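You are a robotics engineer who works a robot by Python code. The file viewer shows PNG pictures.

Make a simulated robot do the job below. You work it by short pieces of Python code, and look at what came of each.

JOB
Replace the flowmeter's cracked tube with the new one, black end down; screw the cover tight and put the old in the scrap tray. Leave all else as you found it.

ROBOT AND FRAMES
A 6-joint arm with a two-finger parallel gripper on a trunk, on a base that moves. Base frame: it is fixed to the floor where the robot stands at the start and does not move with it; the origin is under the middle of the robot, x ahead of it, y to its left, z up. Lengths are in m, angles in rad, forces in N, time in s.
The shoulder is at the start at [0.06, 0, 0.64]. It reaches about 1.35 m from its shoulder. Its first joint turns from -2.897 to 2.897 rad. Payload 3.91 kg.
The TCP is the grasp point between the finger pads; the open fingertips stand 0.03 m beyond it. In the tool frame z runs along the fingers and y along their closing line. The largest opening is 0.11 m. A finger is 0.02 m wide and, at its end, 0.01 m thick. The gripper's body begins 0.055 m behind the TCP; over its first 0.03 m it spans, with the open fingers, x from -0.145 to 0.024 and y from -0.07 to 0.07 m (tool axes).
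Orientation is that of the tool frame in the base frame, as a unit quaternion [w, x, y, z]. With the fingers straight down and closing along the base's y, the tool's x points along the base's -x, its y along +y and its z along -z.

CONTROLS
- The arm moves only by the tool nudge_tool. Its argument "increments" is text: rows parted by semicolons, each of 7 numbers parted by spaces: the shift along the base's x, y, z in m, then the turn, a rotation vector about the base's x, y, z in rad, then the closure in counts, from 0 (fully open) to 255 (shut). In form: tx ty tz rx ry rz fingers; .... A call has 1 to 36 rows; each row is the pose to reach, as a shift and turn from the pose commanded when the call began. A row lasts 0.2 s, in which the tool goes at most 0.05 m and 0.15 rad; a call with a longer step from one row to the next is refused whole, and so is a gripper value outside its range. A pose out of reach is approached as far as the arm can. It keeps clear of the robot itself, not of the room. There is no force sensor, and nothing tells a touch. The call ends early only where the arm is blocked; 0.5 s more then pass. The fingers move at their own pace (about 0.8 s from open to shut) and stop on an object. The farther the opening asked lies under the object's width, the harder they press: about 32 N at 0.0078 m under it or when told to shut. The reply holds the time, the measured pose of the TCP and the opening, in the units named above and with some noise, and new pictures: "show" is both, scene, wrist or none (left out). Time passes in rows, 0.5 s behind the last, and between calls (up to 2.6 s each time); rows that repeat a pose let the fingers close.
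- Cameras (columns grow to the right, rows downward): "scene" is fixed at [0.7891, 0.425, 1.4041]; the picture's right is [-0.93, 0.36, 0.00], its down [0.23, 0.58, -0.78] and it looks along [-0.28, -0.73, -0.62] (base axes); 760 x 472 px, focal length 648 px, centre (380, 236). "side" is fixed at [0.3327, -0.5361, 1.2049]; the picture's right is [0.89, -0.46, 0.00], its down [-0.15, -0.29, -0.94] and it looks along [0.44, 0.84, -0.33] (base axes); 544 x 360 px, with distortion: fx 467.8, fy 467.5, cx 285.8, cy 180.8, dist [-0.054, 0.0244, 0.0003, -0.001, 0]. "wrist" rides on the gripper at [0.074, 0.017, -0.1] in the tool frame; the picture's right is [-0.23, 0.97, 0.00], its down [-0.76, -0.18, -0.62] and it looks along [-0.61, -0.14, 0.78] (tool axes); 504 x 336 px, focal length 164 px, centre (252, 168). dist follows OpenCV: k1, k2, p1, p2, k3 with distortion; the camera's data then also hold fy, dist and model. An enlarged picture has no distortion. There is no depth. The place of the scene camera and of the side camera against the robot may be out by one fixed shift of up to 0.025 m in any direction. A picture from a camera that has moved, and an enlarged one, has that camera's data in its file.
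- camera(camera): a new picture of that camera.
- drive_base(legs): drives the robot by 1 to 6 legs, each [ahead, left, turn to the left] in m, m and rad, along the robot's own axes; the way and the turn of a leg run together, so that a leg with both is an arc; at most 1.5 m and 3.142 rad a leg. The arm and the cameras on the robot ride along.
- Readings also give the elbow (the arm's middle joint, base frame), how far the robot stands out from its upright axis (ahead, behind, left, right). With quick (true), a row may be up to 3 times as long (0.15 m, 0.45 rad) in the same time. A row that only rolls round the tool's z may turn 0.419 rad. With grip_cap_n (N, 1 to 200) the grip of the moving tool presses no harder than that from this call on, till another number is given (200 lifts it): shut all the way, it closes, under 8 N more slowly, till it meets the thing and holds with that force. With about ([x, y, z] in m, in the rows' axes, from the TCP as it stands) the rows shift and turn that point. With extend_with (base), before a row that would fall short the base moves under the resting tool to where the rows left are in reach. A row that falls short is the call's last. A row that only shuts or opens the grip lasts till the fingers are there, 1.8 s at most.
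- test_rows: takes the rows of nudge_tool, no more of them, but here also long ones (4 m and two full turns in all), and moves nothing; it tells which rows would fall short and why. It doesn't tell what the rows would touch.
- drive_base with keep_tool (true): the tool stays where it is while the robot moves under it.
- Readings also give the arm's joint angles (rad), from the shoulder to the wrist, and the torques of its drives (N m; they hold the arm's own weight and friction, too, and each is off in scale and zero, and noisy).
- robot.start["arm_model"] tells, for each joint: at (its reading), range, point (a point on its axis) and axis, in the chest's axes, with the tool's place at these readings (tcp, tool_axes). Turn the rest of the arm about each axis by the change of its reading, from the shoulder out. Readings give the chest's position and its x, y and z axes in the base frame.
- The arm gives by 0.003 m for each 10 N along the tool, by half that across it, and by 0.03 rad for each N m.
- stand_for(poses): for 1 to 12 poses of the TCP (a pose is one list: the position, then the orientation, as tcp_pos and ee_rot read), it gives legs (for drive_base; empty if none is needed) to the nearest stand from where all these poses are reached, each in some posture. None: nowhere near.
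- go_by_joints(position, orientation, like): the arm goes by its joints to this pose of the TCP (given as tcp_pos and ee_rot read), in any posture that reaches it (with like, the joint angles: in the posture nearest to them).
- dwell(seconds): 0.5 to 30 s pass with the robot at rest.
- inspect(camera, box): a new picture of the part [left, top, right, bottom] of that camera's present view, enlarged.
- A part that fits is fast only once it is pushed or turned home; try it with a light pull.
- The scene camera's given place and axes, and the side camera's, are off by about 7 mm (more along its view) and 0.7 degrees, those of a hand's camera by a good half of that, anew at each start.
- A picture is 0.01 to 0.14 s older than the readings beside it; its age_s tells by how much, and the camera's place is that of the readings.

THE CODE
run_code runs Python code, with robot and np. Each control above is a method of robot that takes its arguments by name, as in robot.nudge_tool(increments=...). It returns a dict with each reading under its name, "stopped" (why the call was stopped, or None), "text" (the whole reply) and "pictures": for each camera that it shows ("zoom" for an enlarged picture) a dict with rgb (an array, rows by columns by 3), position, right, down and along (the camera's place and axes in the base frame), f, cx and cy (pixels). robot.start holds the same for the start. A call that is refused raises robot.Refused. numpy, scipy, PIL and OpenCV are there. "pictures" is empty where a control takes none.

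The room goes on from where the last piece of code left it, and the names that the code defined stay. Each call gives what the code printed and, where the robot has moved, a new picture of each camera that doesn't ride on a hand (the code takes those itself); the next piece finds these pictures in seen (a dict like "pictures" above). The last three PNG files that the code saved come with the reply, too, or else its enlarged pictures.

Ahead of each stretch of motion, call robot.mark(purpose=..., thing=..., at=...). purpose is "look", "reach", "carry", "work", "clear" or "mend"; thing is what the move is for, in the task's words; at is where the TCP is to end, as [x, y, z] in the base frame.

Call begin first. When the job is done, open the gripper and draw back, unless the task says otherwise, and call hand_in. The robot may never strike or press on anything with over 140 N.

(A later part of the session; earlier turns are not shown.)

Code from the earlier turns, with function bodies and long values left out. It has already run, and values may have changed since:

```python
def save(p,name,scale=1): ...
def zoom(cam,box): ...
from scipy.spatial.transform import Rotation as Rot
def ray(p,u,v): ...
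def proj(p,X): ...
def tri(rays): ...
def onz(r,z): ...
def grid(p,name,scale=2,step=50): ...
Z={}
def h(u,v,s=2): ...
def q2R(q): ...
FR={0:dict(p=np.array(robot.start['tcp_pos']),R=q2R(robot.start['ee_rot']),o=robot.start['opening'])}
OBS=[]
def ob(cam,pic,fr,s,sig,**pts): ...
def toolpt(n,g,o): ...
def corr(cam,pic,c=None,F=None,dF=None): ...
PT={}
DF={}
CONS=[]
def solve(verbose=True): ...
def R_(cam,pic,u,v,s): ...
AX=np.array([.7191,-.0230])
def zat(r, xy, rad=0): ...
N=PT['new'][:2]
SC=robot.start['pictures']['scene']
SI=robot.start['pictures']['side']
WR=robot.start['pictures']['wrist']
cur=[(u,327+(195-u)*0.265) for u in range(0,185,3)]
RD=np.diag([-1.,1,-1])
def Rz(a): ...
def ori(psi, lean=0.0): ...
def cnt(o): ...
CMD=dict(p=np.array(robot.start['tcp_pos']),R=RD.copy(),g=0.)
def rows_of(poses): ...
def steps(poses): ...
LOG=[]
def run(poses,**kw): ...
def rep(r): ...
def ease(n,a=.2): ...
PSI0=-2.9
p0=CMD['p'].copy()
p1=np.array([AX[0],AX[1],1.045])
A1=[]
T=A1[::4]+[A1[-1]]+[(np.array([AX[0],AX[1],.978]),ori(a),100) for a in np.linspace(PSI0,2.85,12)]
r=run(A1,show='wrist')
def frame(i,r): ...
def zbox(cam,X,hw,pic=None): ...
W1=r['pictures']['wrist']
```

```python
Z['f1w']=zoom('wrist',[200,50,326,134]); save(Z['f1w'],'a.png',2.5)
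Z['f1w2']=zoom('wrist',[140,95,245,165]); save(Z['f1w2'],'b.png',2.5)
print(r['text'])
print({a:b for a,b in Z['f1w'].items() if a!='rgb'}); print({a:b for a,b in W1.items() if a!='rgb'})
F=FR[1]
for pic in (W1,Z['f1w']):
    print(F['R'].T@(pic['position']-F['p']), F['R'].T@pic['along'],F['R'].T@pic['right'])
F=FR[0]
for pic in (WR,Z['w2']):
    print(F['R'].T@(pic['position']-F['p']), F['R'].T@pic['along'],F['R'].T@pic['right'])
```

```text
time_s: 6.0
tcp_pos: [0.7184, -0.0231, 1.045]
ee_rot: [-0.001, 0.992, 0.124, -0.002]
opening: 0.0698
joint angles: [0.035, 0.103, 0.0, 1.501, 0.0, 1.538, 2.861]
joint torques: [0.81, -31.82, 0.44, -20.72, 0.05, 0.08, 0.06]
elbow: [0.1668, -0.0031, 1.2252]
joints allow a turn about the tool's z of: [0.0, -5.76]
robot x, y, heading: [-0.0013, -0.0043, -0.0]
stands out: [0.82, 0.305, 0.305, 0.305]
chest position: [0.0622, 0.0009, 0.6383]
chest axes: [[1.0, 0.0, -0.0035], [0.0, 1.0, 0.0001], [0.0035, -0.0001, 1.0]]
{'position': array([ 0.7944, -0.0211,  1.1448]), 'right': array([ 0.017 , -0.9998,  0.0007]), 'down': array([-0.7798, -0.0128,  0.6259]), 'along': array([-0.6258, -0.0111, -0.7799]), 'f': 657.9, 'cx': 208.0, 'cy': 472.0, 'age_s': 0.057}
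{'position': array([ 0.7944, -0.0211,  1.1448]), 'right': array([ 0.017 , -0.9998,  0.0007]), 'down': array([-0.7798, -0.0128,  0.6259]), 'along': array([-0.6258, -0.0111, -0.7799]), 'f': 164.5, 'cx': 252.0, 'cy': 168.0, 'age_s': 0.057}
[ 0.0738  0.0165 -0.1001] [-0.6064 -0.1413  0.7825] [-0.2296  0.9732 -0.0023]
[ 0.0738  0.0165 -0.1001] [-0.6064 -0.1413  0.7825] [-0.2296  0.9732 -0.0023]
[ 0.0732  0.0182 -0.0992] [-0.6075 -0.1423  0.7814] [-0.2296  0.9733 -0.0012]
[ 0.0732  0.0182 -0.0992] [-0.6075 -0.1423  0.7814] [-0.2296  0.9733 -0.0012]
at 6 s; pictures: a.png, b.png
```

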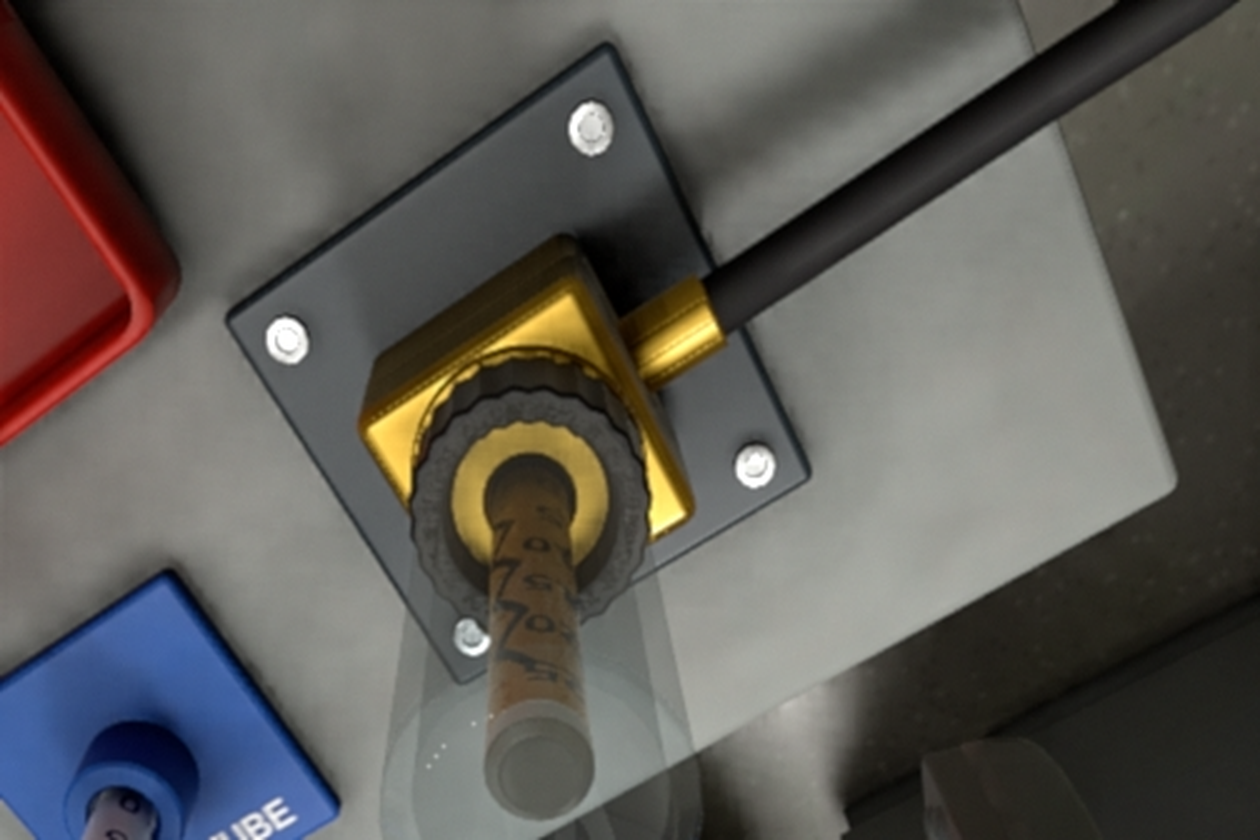

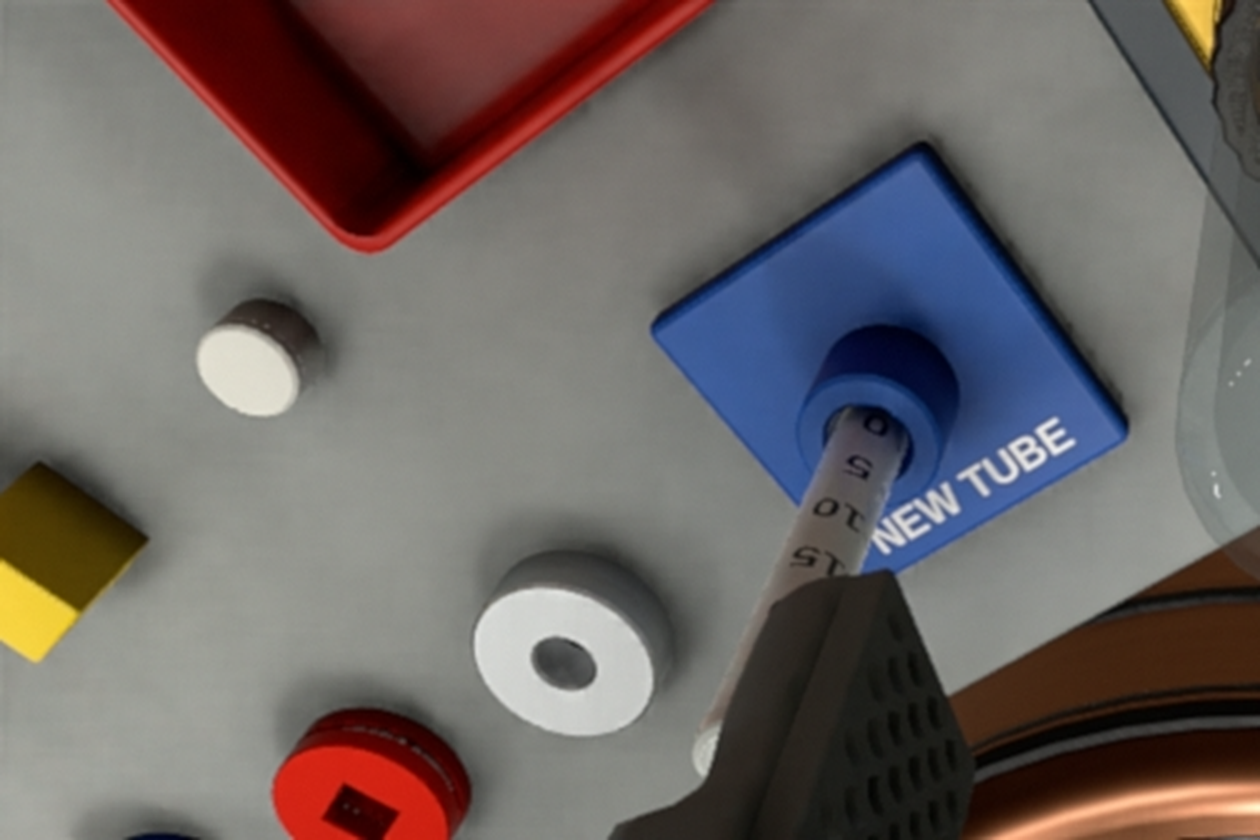

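```python
MP=np.array([.0738,.017,-.0998]); 
def axes(pic):
    ax=np.array([pic['right'],pic['down'],pic['along']],float).T; U,_,Vt=np.linalg.svd(ax); return U@Vt
MA=Rot.from_matrix([FR[0]['R'].T@axes(WR),FR[1]['R'].T@axes(W1)]).mean().as_matrix()
def frame(i,r,wp=None):
    p=np.array(r['tcp_pos']);R=q2R(r['ee_rot'])
    if wp is not None:
        R=axes(wp)@MA.T; p2=wp['position']-R@MP; print('tcp by reading',p,'by camera',p2); p=(p+p2)/2
    FR[i]=dict(p=p,R=R,o=r['opening'])
def rigid(pic,fr):
    q={a:b for a,b in pic.items() if a!='rgb'}; F=FR[fr]
    q['position']=F['p']+F['R']@MP; q['right'],q['down'],q['along']=(F['R']@MA).T; return q
frame(0,robot.start,WR); frame(1,r,W1)
ob('wrist',Z['f1w'],1,2.5,2,D=(591,127),C=(287,339),B=(755,465),A=(472,636),sock=(531,499))
ob('wrist',Z['f1w'],1,2.5,3,old=(541,775))
ob('wrist',Z['f1w2'],1,2.5,2.5,cap=(248,370),wash=(564,663),hold=(868,445),Nbl=(886,552),t_tip_pm=(889,570))
ob('scene',Z['f1s'],1,2,2,t_rb_pp=(478,48),t_rb_pm=(651,226),t_ra_pm=(728,306),t_fs_pm=(891,380),t_fs_mm=(968,350))
ob('scene',Z['f1s'],1,2,3,t_tip_pp=(628,526),t_tip_mp=(744,481))
ob('side',Z['f1d'],1,2.5,2,t_rb_mp=(719,126),t_ra_mp=(828,141),t_fs_mp=(920,234),t_fs_pp=(961,227))
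ob('side',Z['f1d'],1,2.5,3,t_tip_mm=(457,611),t_tip_pm=(529,594))
ob('scene',Z['s4'],0,2,5,sock=(731,490))
for o in OBS:
    if o['cam']=='wrist': o['pic']=rigid(o['pic'],o['fr'])
CONS.append(lambda P:((P['A']+P['D'])/2-P['sock'])[:2]/.0002)
solve()
```

```text
tcp by reading [ 0.5765 -0.0541  1.1042] by camera [ 0.5772 -0.0529  1.1037]
tcp by reading [ 0.7184 -0.0231  1.045 ] by camera [ 0.7184 -0.0227  1.0452]
cost 20.26654046220908 n 73
{'scene': array([ 0.0027,  0.0111, -0.006 , -0.0042,  0.0062,  0.0016]), 'side': array([ 0.0009,  0.0192, -0.0124, -0.0007,  0.001 ,  0.0052]), 'wrist': array([-0.0029,  0.0021, -0.0044,  0.0062,  0.0061, -0.0001])}
{'fw': 0.0096, 'tz': 0.0302, 'ty': 0.0009, 'rx': 0.0233, 'ra': 0.0461, 'rb': 0.0253, 'rz': -0.0638, 'sx': 0.0055, 'sy': 0.0166, 'sz': -0.0484}
{0: array([ 0.0001, -0.0004, -0.    ,  0.0001, -0.0015, -0.0007]), 1: array([-0.0001,  0.0003,  0.    , -0.0005,  0.    , -0.0001])}
A [ 0.6778 -0.013   0.8284] +- [0.5079 0.5396 1.2546]
B [ 0.7108 -0.0654  0.8284] +- [0.5608 0.5546 1.2581]
C [0.7303 0.02   0.8284] +- [0.6019 0.5937 1.2622]
D [ 0.7632 -0.0324  0.8284] +- [0.6683 0.5766 1.2691]
Nbl [0.6154 0.0602 0.8283] +- [0.5552 0.6843 1.2654]
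cap [0.6505 0.1634 0.8323] +- [0.6496 1.0404 1.3686]
cov [ 0.7207 -0.0225  0.9947] +- [0.5939 0.6588 1.0203]
hold [0.6477 0.0556 0.8496] +- [0.5191 0.6404 1.1906]
new [0.6476 0.0554 0.9413] +- [0.5295 0.6913 0.9816]
old [ 0.7204 -0.0227  0.9853] +- [0.5013 0.4996 0.8902]
sock [ 0.7206 -0.0228  0.888 ] +- [0.5632 0.5388 1.2024]
wash [0.5941 0.122  0.834 ] +- [0.6187 0.8312 1.2543]
at 6 s; pictures: none, as the robot has not moved
```

```python
AX=np.array([.7205,-.0227])
def rebase(p=None,tilt=None):
    if p is not None: CMD['p']=np.array(p,float)
    if tilt is not None: CMD['R']=Rot.from_rotvec([tilt[0],tilt[1],0]).as_matrix()@CMD['R']
rebase(FR[1]['p']+DF[1][:3],[.001,.004])
def line(p1,R1=None,g1=None,n=6,a=.3,start=None):
    p0,R0,g0=start or (CMD['p'],CMD['R'],CMD['g']); R1=R0 if R1 is None else R1; g1=g0 if g1 is None else g1
    rv=Rot.from_matrix(R1@R0.T).as_rotvec(); p1=np.array(p1,float)
    return [(p0+(p1-p0)*s,Rot.from_rotvec(rv*s).as_matrix()@R0,g0+(g1-g0)*s) for s in ease(n,a)]
ZG=.976
P=line([*AX,ZG],ori(PSI0),cnt(.046),n=7)
P+=[(P[-1][0],P[-1][1],255)]
r=run(P,show='wrist',grip_cap_n=200)
W2=r['pictures']['wrist']; frame(2,r,W2)
Z['f2s']=zbox('scene',[*AX,.96],150); save(Z['f2s'],'a.png',2)
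Z['f2d']=zbox('side',[*AX,.96],120); save(Z['f2d'],'b.png',2.5)
Z['f2w']=zoom('wrist',[180,60,330,190]); save(Z['f2w'],'c.png',2.5)
```

```text
t 8.5 stopped None tcp [0.7213, -0.0237, 0.9765] err mm [ 0.8 -1.   0.5] rot err [-0.0035 -0.0045  0.0009] open 0.0318
  q [0.033, 0.106, 0.0, 1.623, -0.003, 1.407, 2.868] tau [0.82, -31.49, 0.32, -20.68, 0.18, 0.04, 0.0]
tcp by reading [ 0.7213 -0.0237  0.9765] by camera [ 0.7202 -0.0225  0.9758]
at 9 s; pictures: scene, side, a.png, b.png, c.png
```

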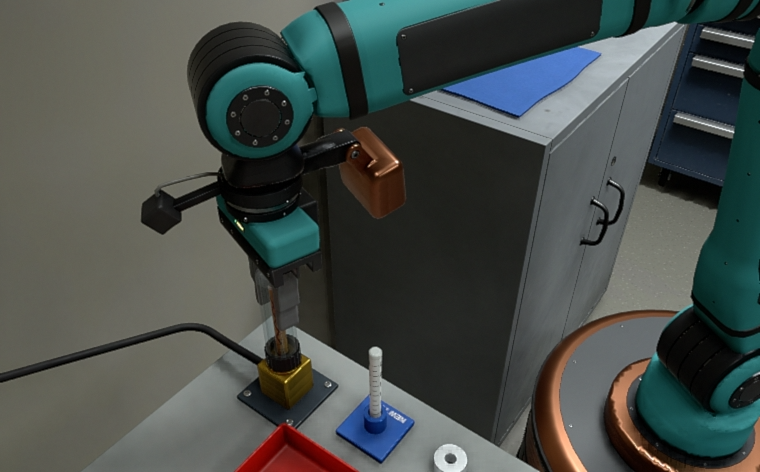

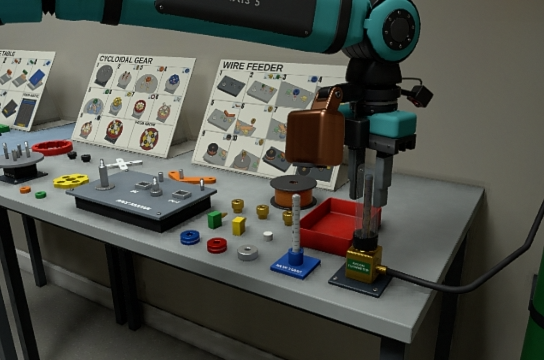

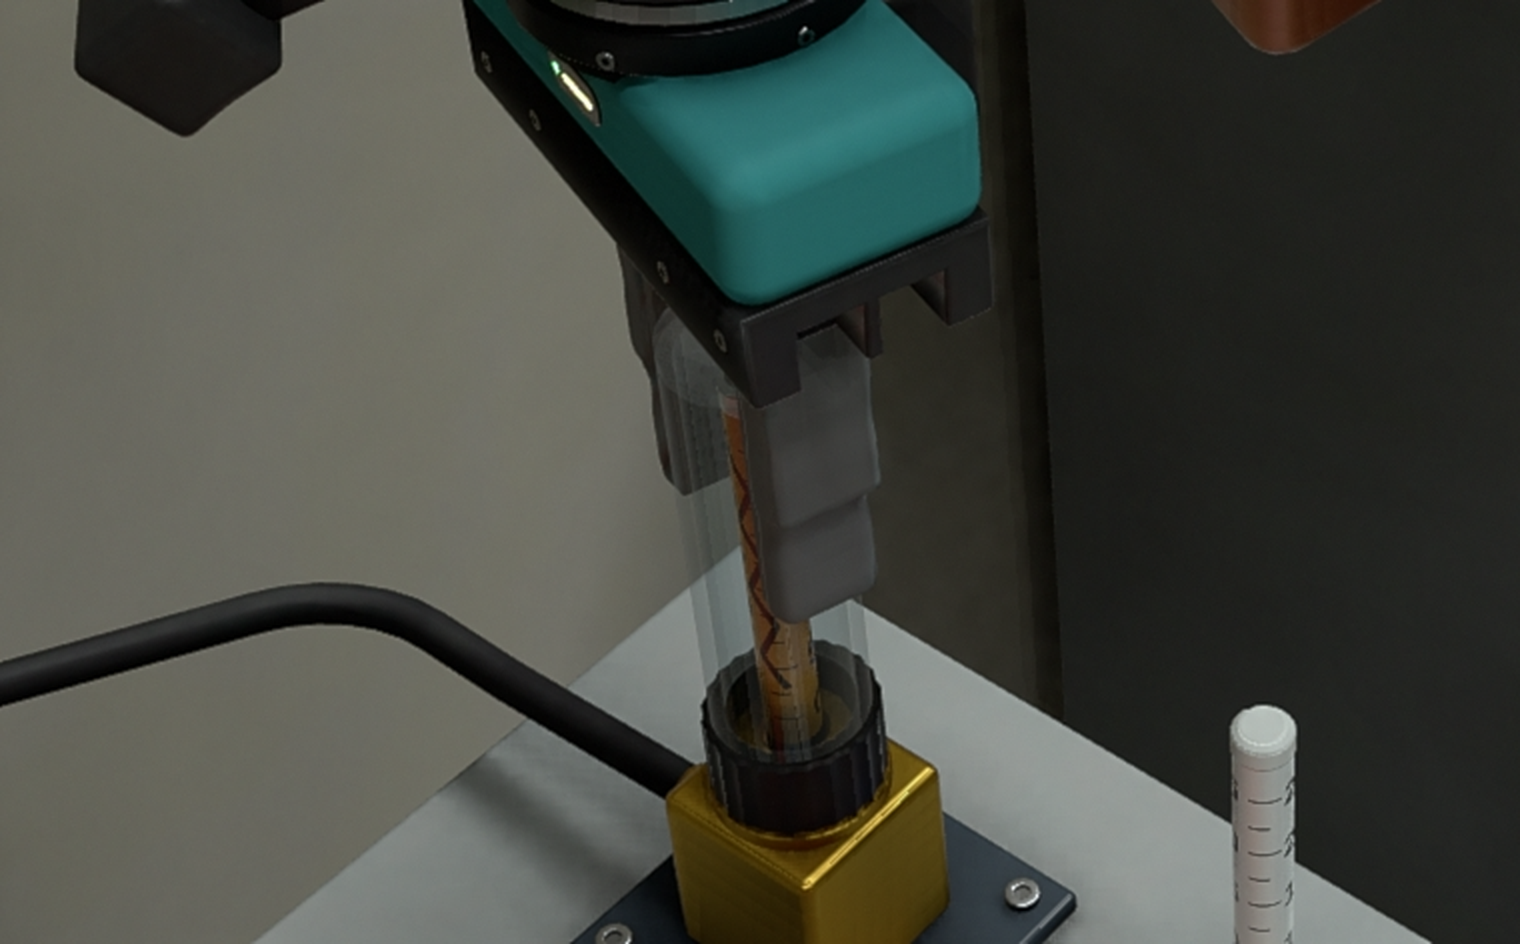

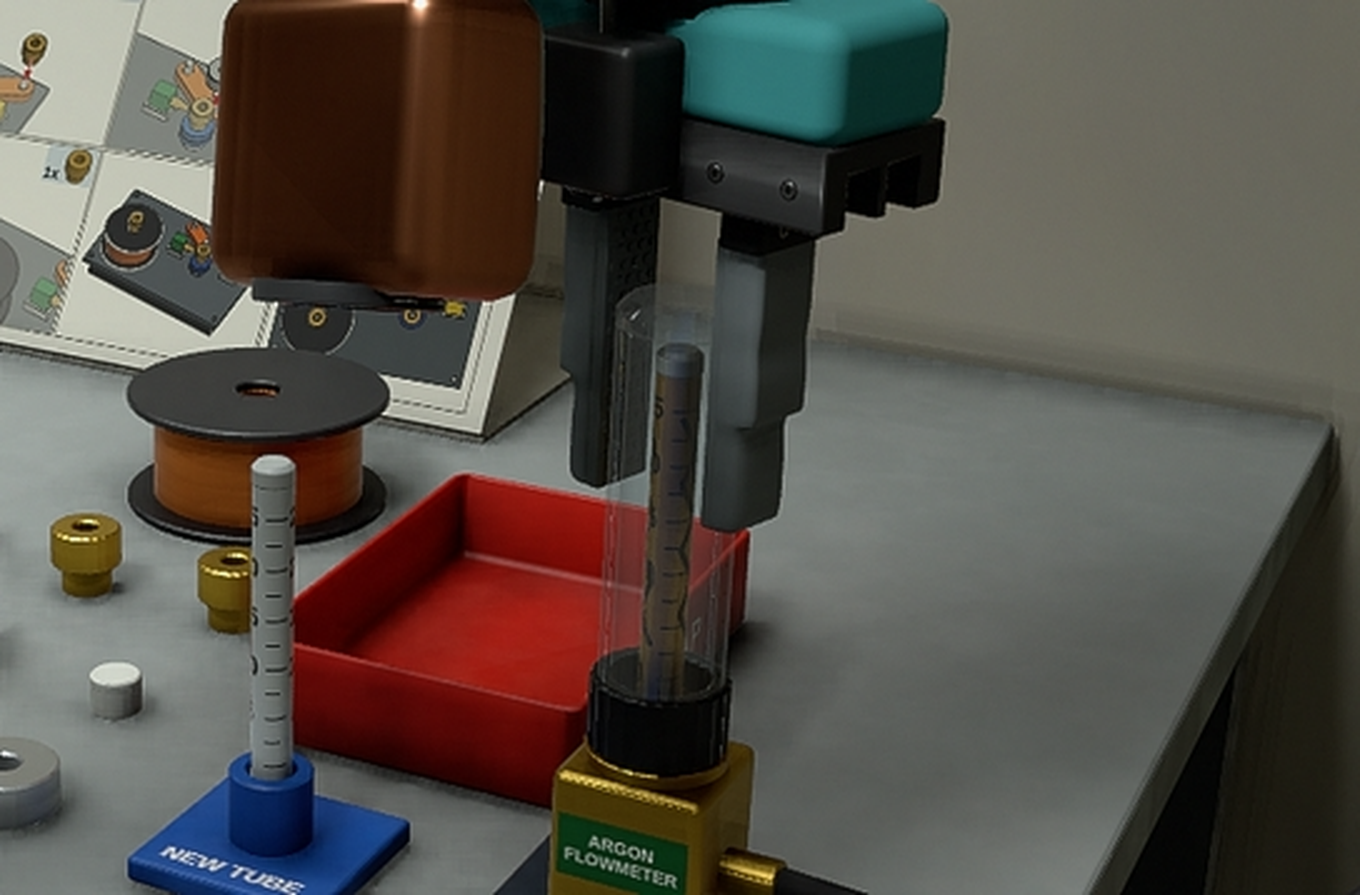

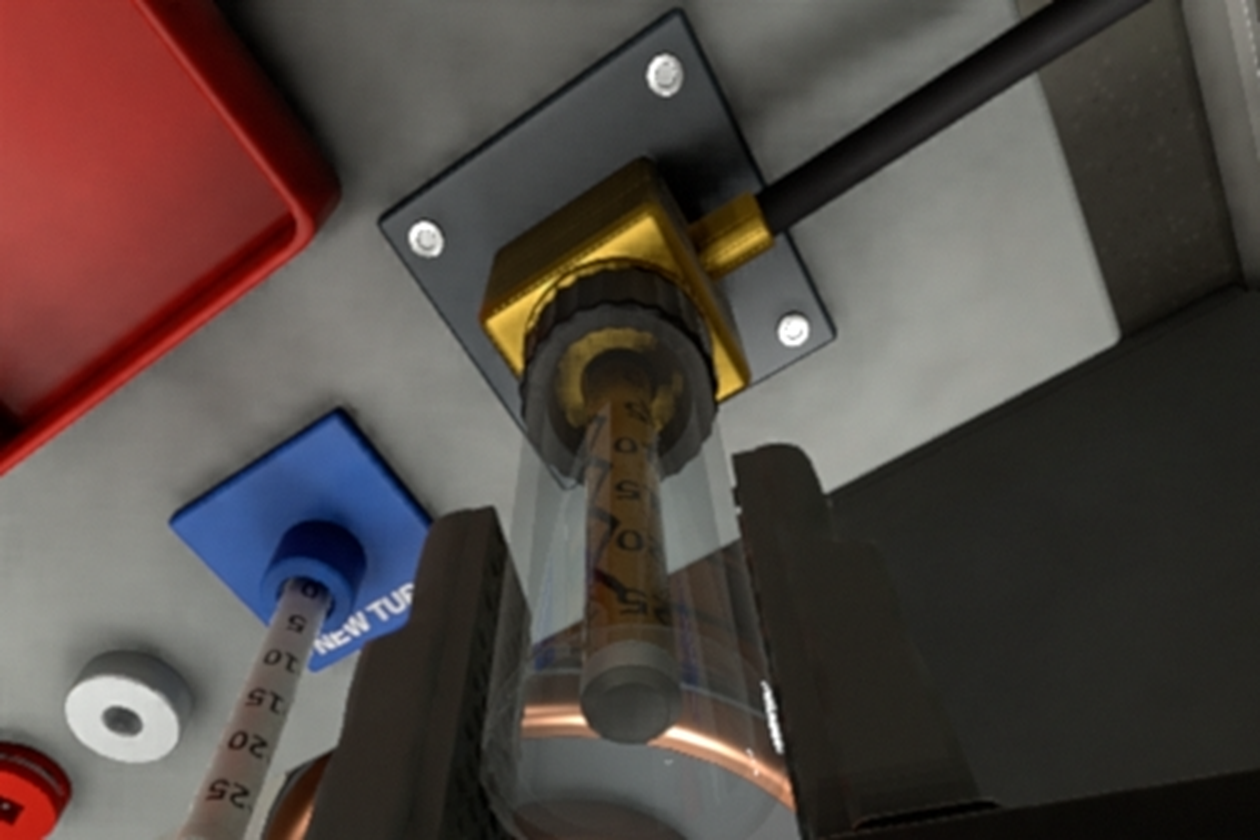

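```python
def campose(wp):
    R=axes(wp)@MA.T; p=wp['position']-R@MP
    print('  cam tcp',p,'err mm',(p-CMD['p'])*1000,'rot err',Rot.from_matrix(R@CMD['R'].T).as_rotvec()); return p,R
campose(W2)
RB=[322,215,413,275]
Z['ring0']=zoom('side',RB)
robot.mark(purpose='work',thing='cover',at=[float(AX[0]),float(AX[1]),.978])
def turn(a0,a1,z0,z1,n,a=.12,xy=None):
    xy=AX if xy is None else xy
    return [(np.array([*xy,z0+(z1-z0)*s]),ori(a0+(a1-a0)*s),255) for s in ease(n,a)]
P=turn(PSI0,0.,ZG,ZG+.0018,23); print(steps(P))
r=run(P,show='wrist'); W3=r['pictures']['wrist']; campose(W3)
Z['ring1']=zoom('side',RB)
save(np.hstack([Z['ring0']['rgb'][:,130:420],Z['ring1']['rgb'][:,130:420]]),'a.png',2.5)
Z['f3w']=zoom('wrist',[180,60,330,190]); save(Z['f3w'],'c.png',2.5)
```

```text
cam tcp [ 0.7202 -0.0225  0.9758] err mm [-0.3016  0.1534 -0.163 ] rot err [-0.0015 -0.0022  0.0032]
(np.float64(8.893280632416012e-05), 0.14328063241106787)
t 13.5 stopped None tcp [0.7211, -0.0221, 0.9758] err mm [ 0.6  0.6 -2. ] rot err [0.002 0.    0.004] open 0.0318
  q [0.035, 0.106, 0.0, 1.621, 0.002, 1.41, -0.04] tau [0.44, -37.61, 0.29, -23.16, 0.44, 0.62, 0.06]
  cam tcp [ 0.7214 -0.0223  0.9762] err mm [ 0.9184  0.4236 -1.6069] rot err [0.001  0.0012 0.0085]
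at 13 s; pictures: scene, side, a.png, c.png
```

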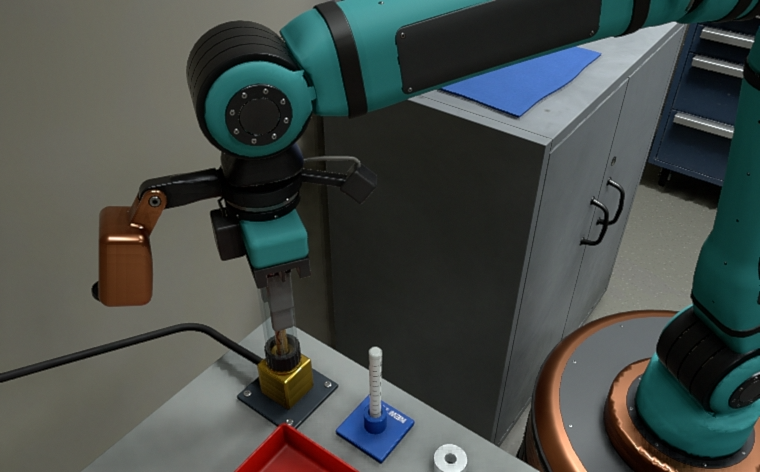

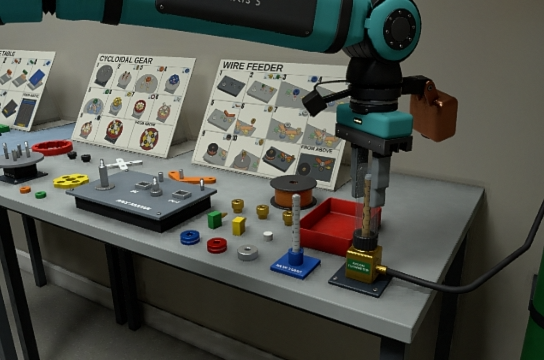

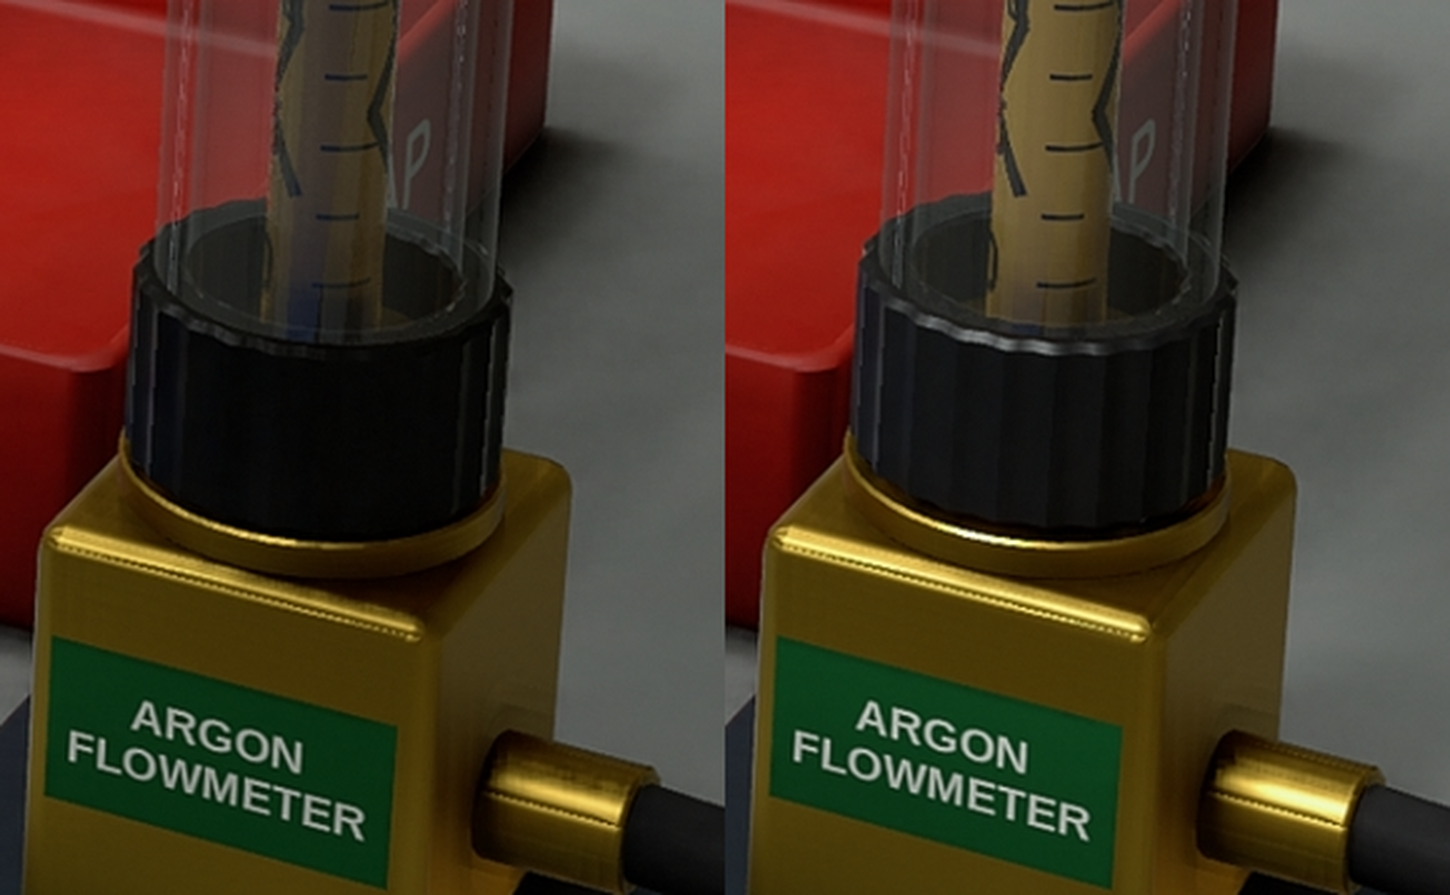

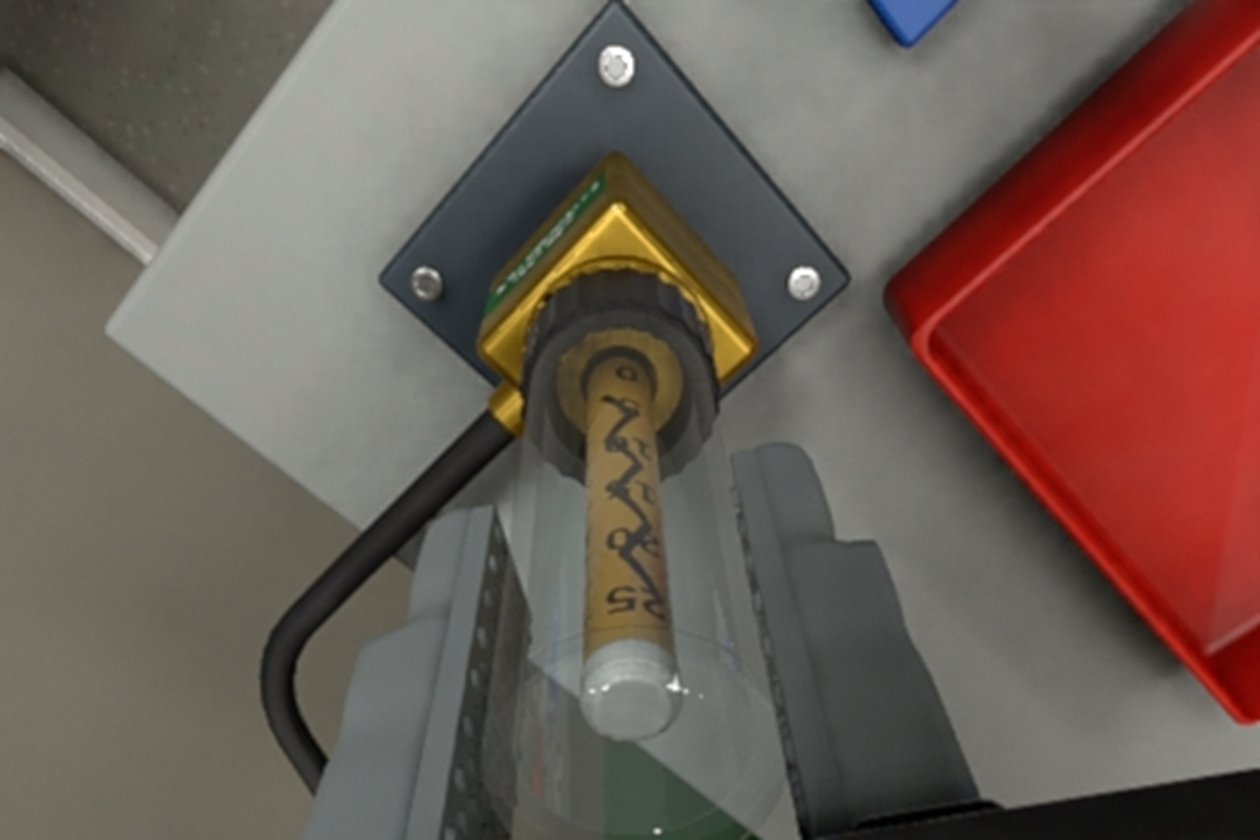

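```python
frame(3,r,W3)
P=turn(0,2.85,ZG+.0018,ZG+.003,23); print(steps(P))
r=run(P,show='wrist'); W4=r['pictures']['wrist']; campose(W4); frame(4,r,W4)
Z['ring2']=zoom('side',RB)
save(np.hstack([Z['ring0']['rgb'][:,130:420],Z['ring2']['rgb'][:,130:420]]),'a.png',2.5)
Z['f4w']=zoom('wrist',[180,60,330,190]); save(Z['f4w'],'c.png',2.5)
```

```text
tcp by reading [ 0.7211 -0.0221  0.9758] by camera [ 0.7214 -0.0223  0.9762]
(np.float64(5.928853754944008e-05), 0.14081027667984228)
t 18.4 stopped None tcp [0.7205, -0.0218, 0.9772] err mm [ 0.   0.9 -1.8] rot err [-0.0023 -0.0017  0.0004] open 0.0318
  q [0.033, 0.106, 0.0, 1.621, -0.003, 1.41, -2.882] tau [0.15, -35.92, 0.46, -24.67, 0.25, 0.26, 0.0]
  cam tcp [ 0.7203 -0.0226  0.9763] err mm [-0.1851  0.0755 -2.7231] rot err [-0.0019 -0.0023  0.0005]
tcp by reading [ 0.7205 -0.0218  0.9772] by camera [ 0.7203 -0.0226  0.9763]
at 18 s; pictures: scene, side, a.png, c.png
```

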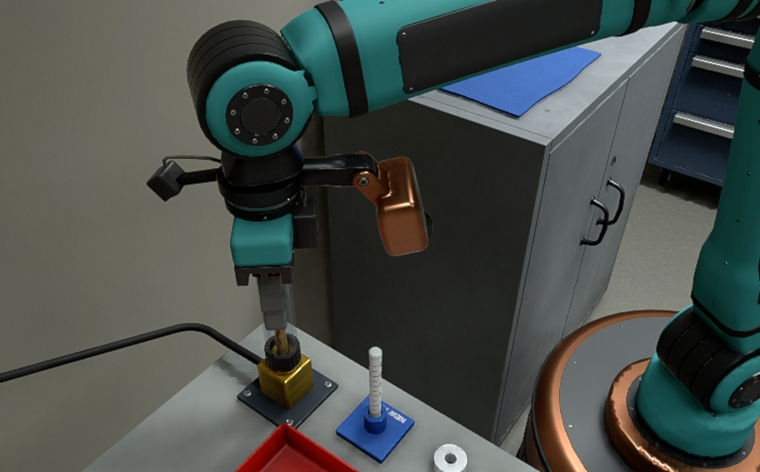

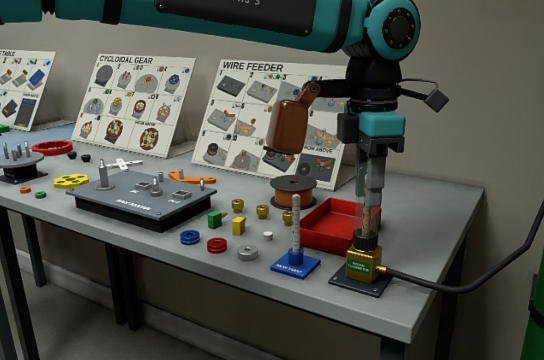

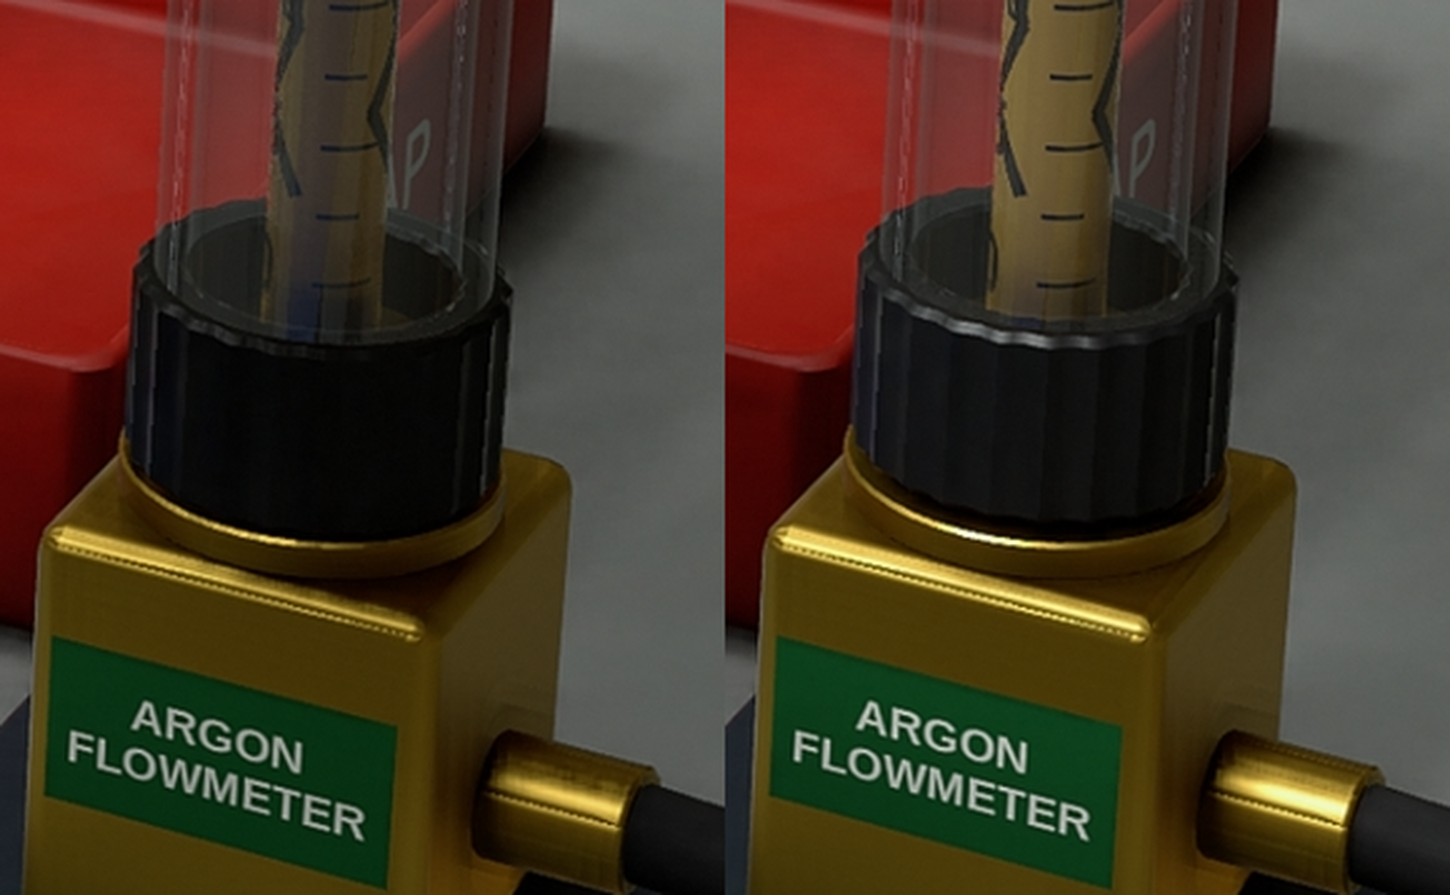

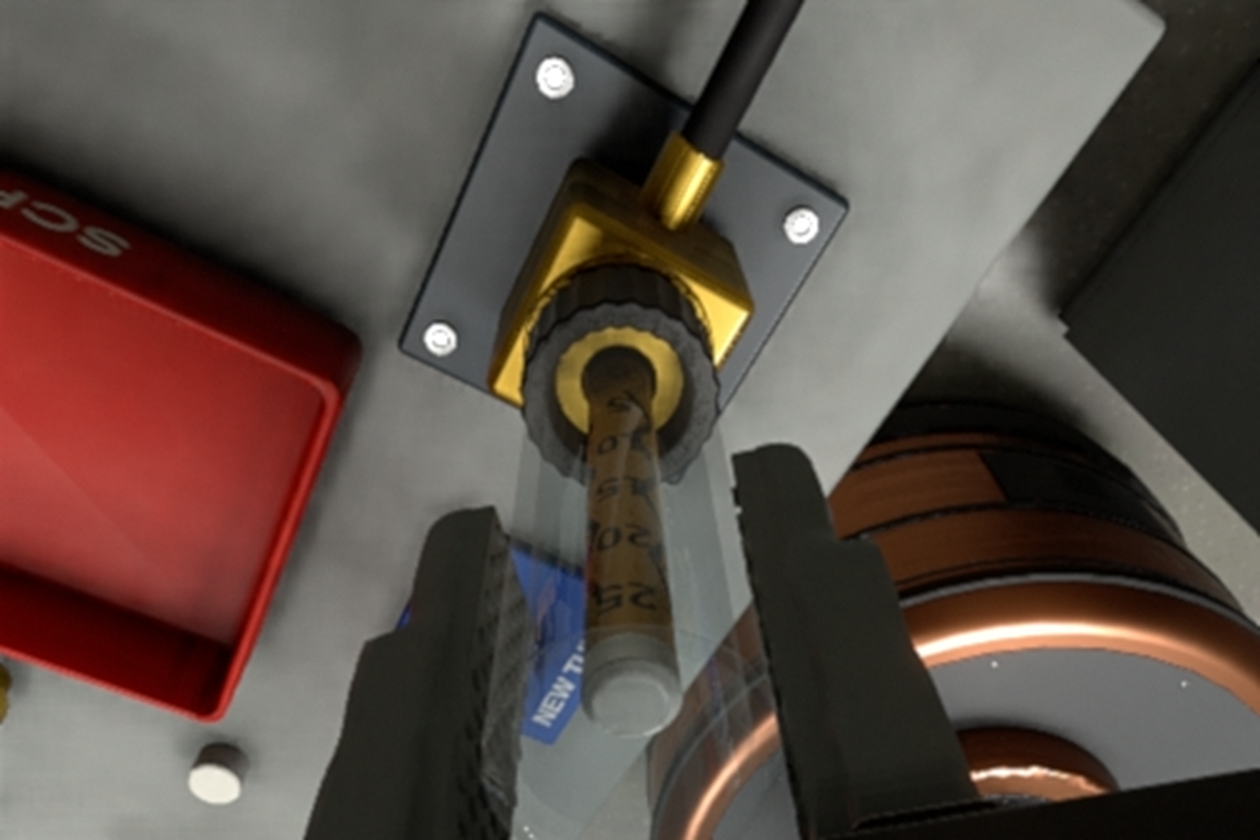

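```python
def rows_of(poses):
    out=[];prev=np.zeros(3)
    for p,R,g in poses:
        rv=Rot.from_matrix(R@CMD['R'].T).as_rotvec(); a=np.linalg.norm(rv)
        if a>1e-6:
            c=[rv,rv*(a-2*np.pi)/a]; rv=min(c,key=lambda v:np.linalg.norm(v-prev))
        prev=rv
        out.append(' '.join('%.5f'%x for x in list(p-CMD['p'])+list(rv))+' %d'%round(g))
    return '; '.join(out)
def regrip(a0,a1,z,n):
    p=np.array([*AX,z]); go=cnt(.05)
    P=[(p,ori(a0),255),(p,ori(a0),go)]+[(p,ori(a0+(a1-a0)*s),go) for s in ease(n,.15)]
    return P+[(p,ori(a1),go),(p,ori(a1),255)]
robot.mark(purpose='work',thing='cover',at=[float(AX[0]),float(AX[1]),.979])
P=regrip(2.85,PSI0,.9765,17); print(steps(P))
r=run(P,show='wrist'); campose(r['pictures']['wrist'])
if r['stopped'] is None and abs(r['opening']-.0318)<.002:
    P=turn(PSI0,-.3,.9775,.9795,21); print(steps(P))
    r=run(P,show='wrist'); W5=r['pictures']['wrist']; campose(W5)
    Z['ring3']=zoom('side',RB)
    save(np.hstack([Z['ring2']['rgb'][:,130:420],Z['ring3']['rgb'][:,130:420]]),'a.png',2.5)
```

```text
(np.float64(0.0024999999999999467), 0.397923875432527)
t 24.1 stopped None tcp [0.7185, -0.0233, 0.9769] err mm [-2.  -0.6  0.4] rot err [ 0.0007 -0.006  -0.0031] open 0.0317
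  q [0.035, 0.103, 0.0, 1.625, 0.0, 1.405, 2.868] tau [0.87, -33.31, 0.14, -22.54, 0.18, 0.02, 0.01]
  cam tcp [ 0.7185 -0.0224  0.9765] err mm [-1.9863  0.2746  0.018 ] rot err [ 0.0013 -0.0064  0.0001]
(np.float64(0.0010214732357589629), 0.140692640692641)
t 28.8 stopped None tcp [0.7219, -0.0229, 0.9775] err mm [ 1.4 -0.2 -2. ] rot err [0.0023 0.0017 0.0029] open 0.0317
  q [0.035, 0.108, 0.0, 1.616, 0.002, 1.415, 0.264] tau [-0.46, -39.78, 0.49, -24.8, 0.51, 0.83, 0.03]
  cam tcp [ 0.7222 -0.022   0.9774] err mm [ 1.7325  0.6761 -2.0606] rot err [0.0017 0.0045 0.0055]
at 29 s; pictures: scene, side, a.png
```

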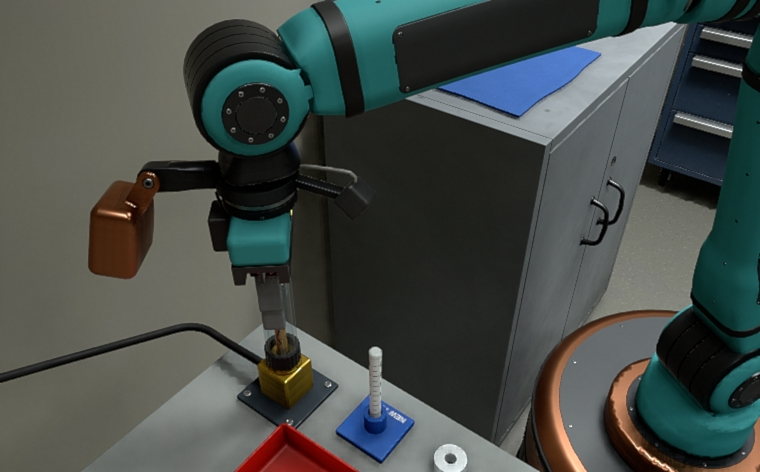

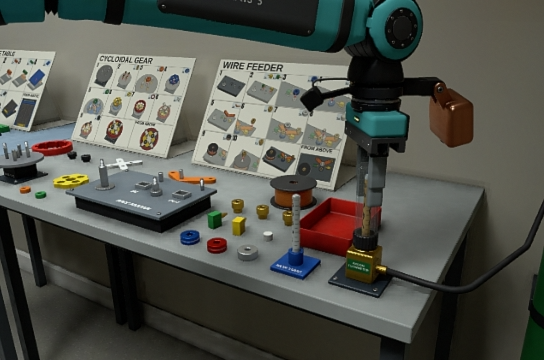

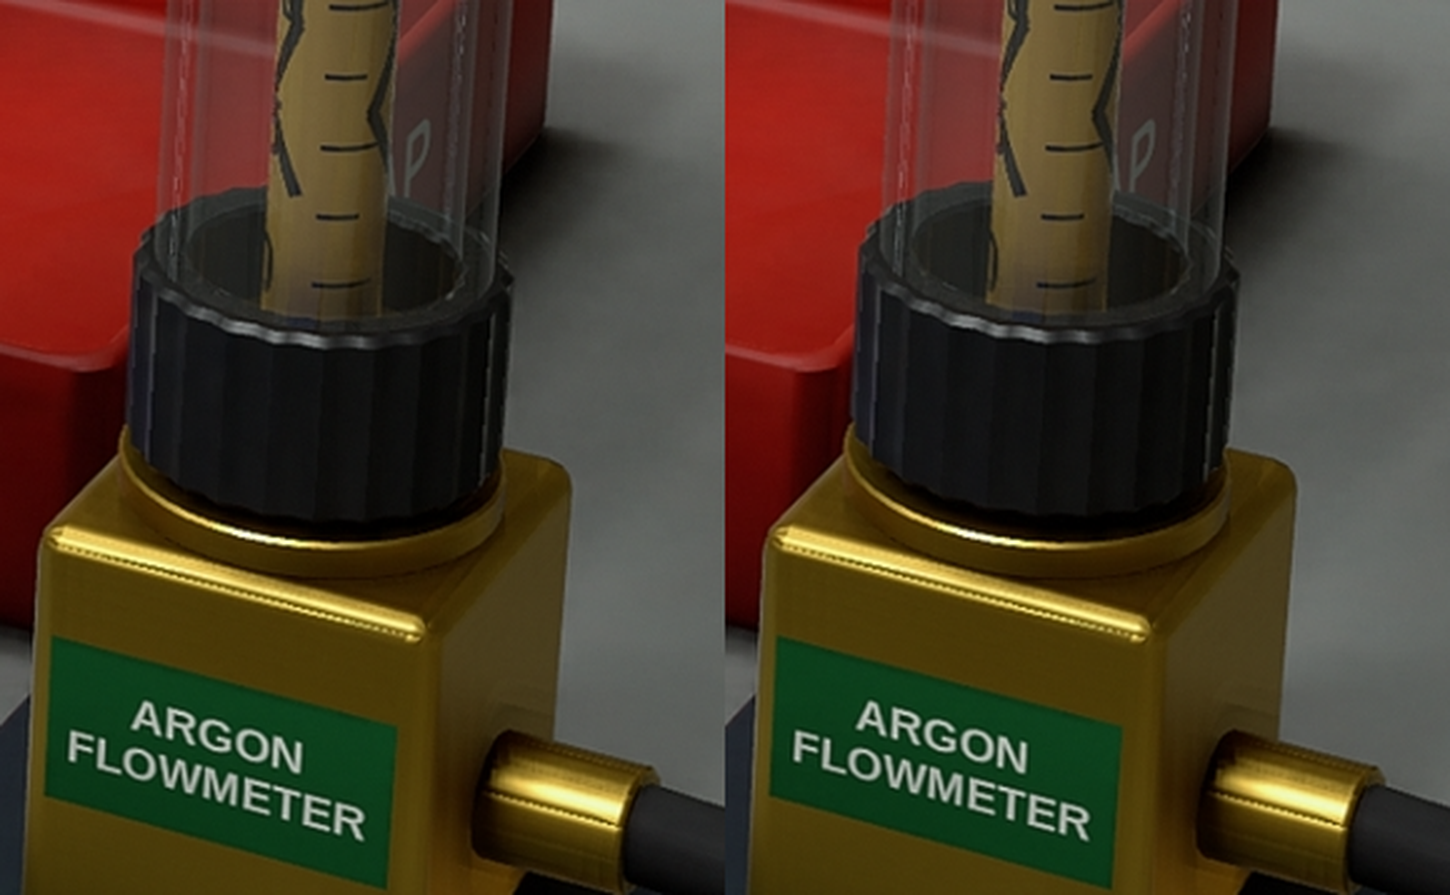

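```python
P=turn(-.3,1.3,.9795,.9802,13); print(steps(P))
r=run(P,show='wrist'); W6=r['pictures']['wrist']; campose(W6)
Z['ring4']=zoom('side',RB)
save(np.hstack([Z['ring3']['rgb'][:,130:420],Z['ring4']['rgb'][:,130:420]]),'a.png',2.5)
```

```text
(np.float64(6.118881118888364e-05), 0.1398601398601402)
t 31.8 stopped None tcp [0.7215, -0.0202, 0.9776] err mm [ 1.   2.5 -2.6] rot err [-0.004  0.002 -0.003] open 0.0317
  q [0.031, 0.105, 0.0, 1.62, -0.003, 1.414, -1.328] tau [3.48, -41.68, 0.32, -25.28, -0.56, 1.34, 0.06]
  cam tcp [ 0.721  -0.0208  0.9784] err mm [ 0.508   1.9303 -1.8262] rot err [-0.0035 -0.0002  0.0005]
at 32 s; pictures: scene, side, a.png
```

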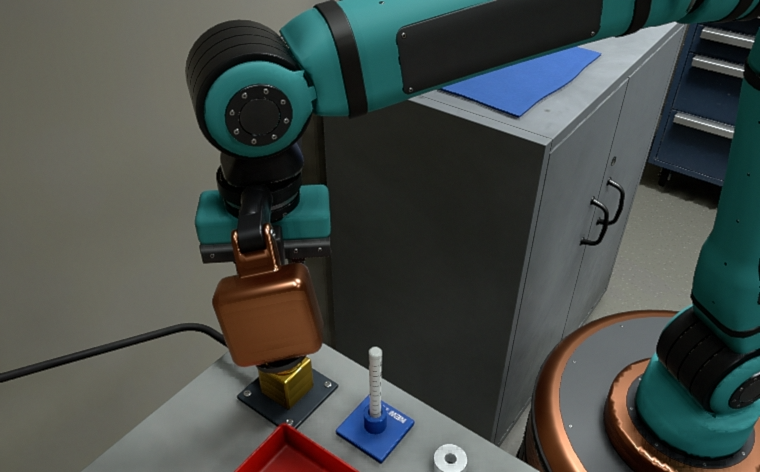

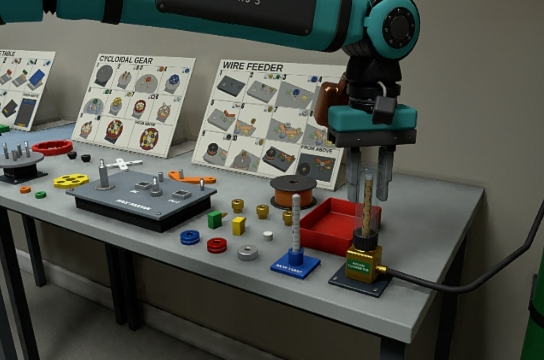

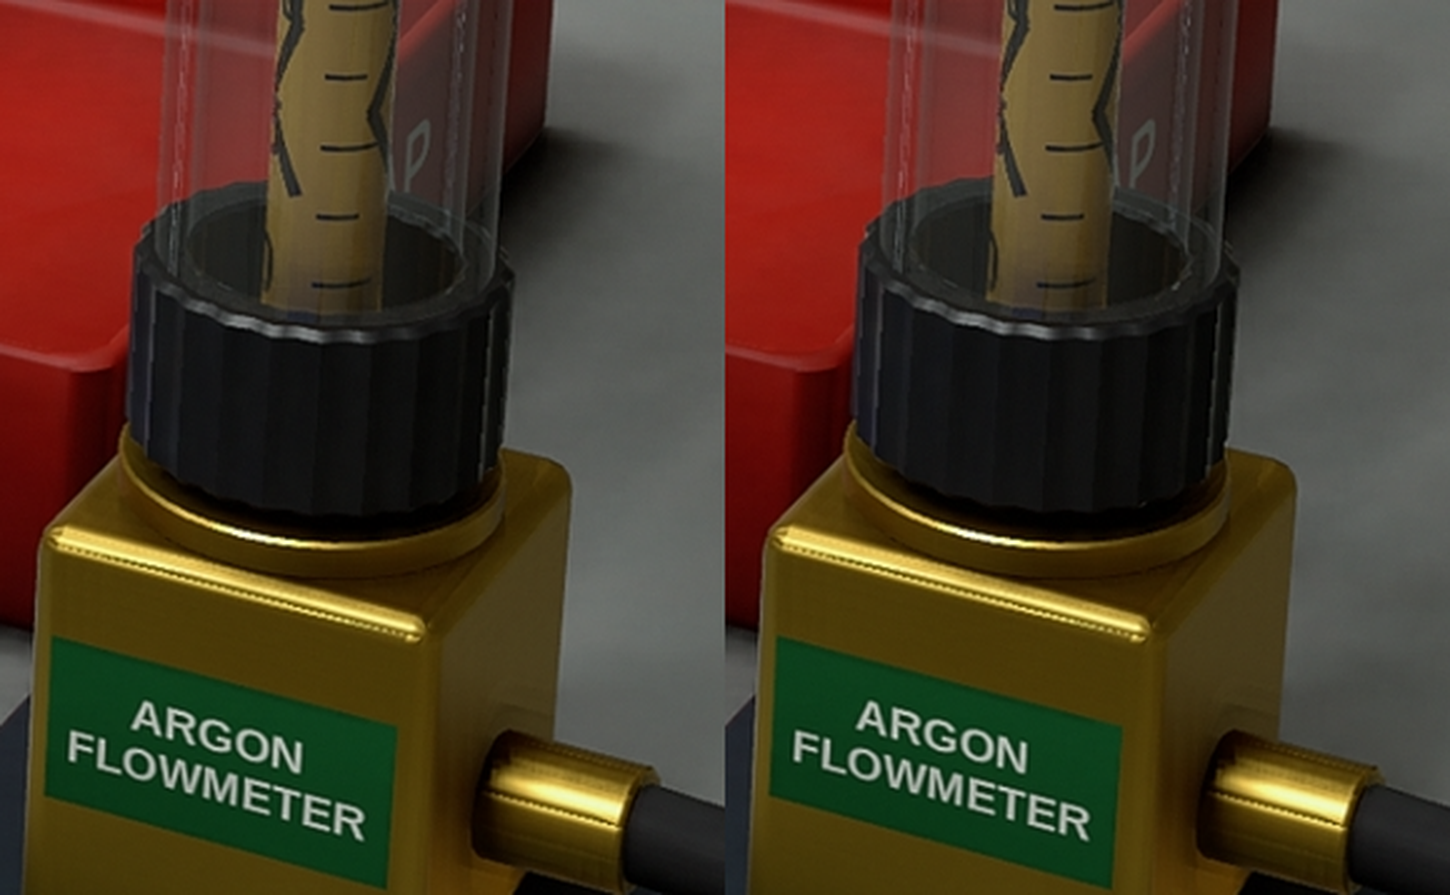

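```python
def turn(a0,a1,z0,z1,n,a=.12,ecc=(0,0)):
    out=[]
    for s in ease(n,a):
        R=ori(a0+(a1-a0)*s); out.append((np.array([*AX,z0+(z1-z0)*s])+R@np.array([*ecc,0]),R,255))
    return out
P=turn(1.3,2.9,.9802,.9808,13,ecc=(-.0015,0)); print(steps(P))
r=run(P,show='wrist'); W7=r['pictures']['wrist']; campose(W7)
Z['ring5']=zoom('side',RB)
save(np.hstack([Z['ring4']['rgb'][:,130:420],Z['ring5']['rgb'][:,130:420]]),'a.png',2.5)
```

```text
(np.float64(0.0015000941903420188), 0.13986013986014012)
t 34.7 stopped None tcp [0.7188, -0.0219, 0.9776] err mm [-0.2436  0.4411 -3.2   ] rot err [-0.0027 -0.0057  0.0011] open 0.0317
  q [0.033, 0.101, 0.0, 1.625, -0.002, 1.407, -2.934] tau [2.46, -39.17, 0.45, -25.97, -0.21, 0.29, 0.07]
  cam tcp [ 0.7191 -0.0226  0.9785] err mm [ 0.0912 -0.2239 -2.3305] rot err [-0.0001 -0.0063  0.0032]
at 35 s; pictures: scene, side, a.png
```

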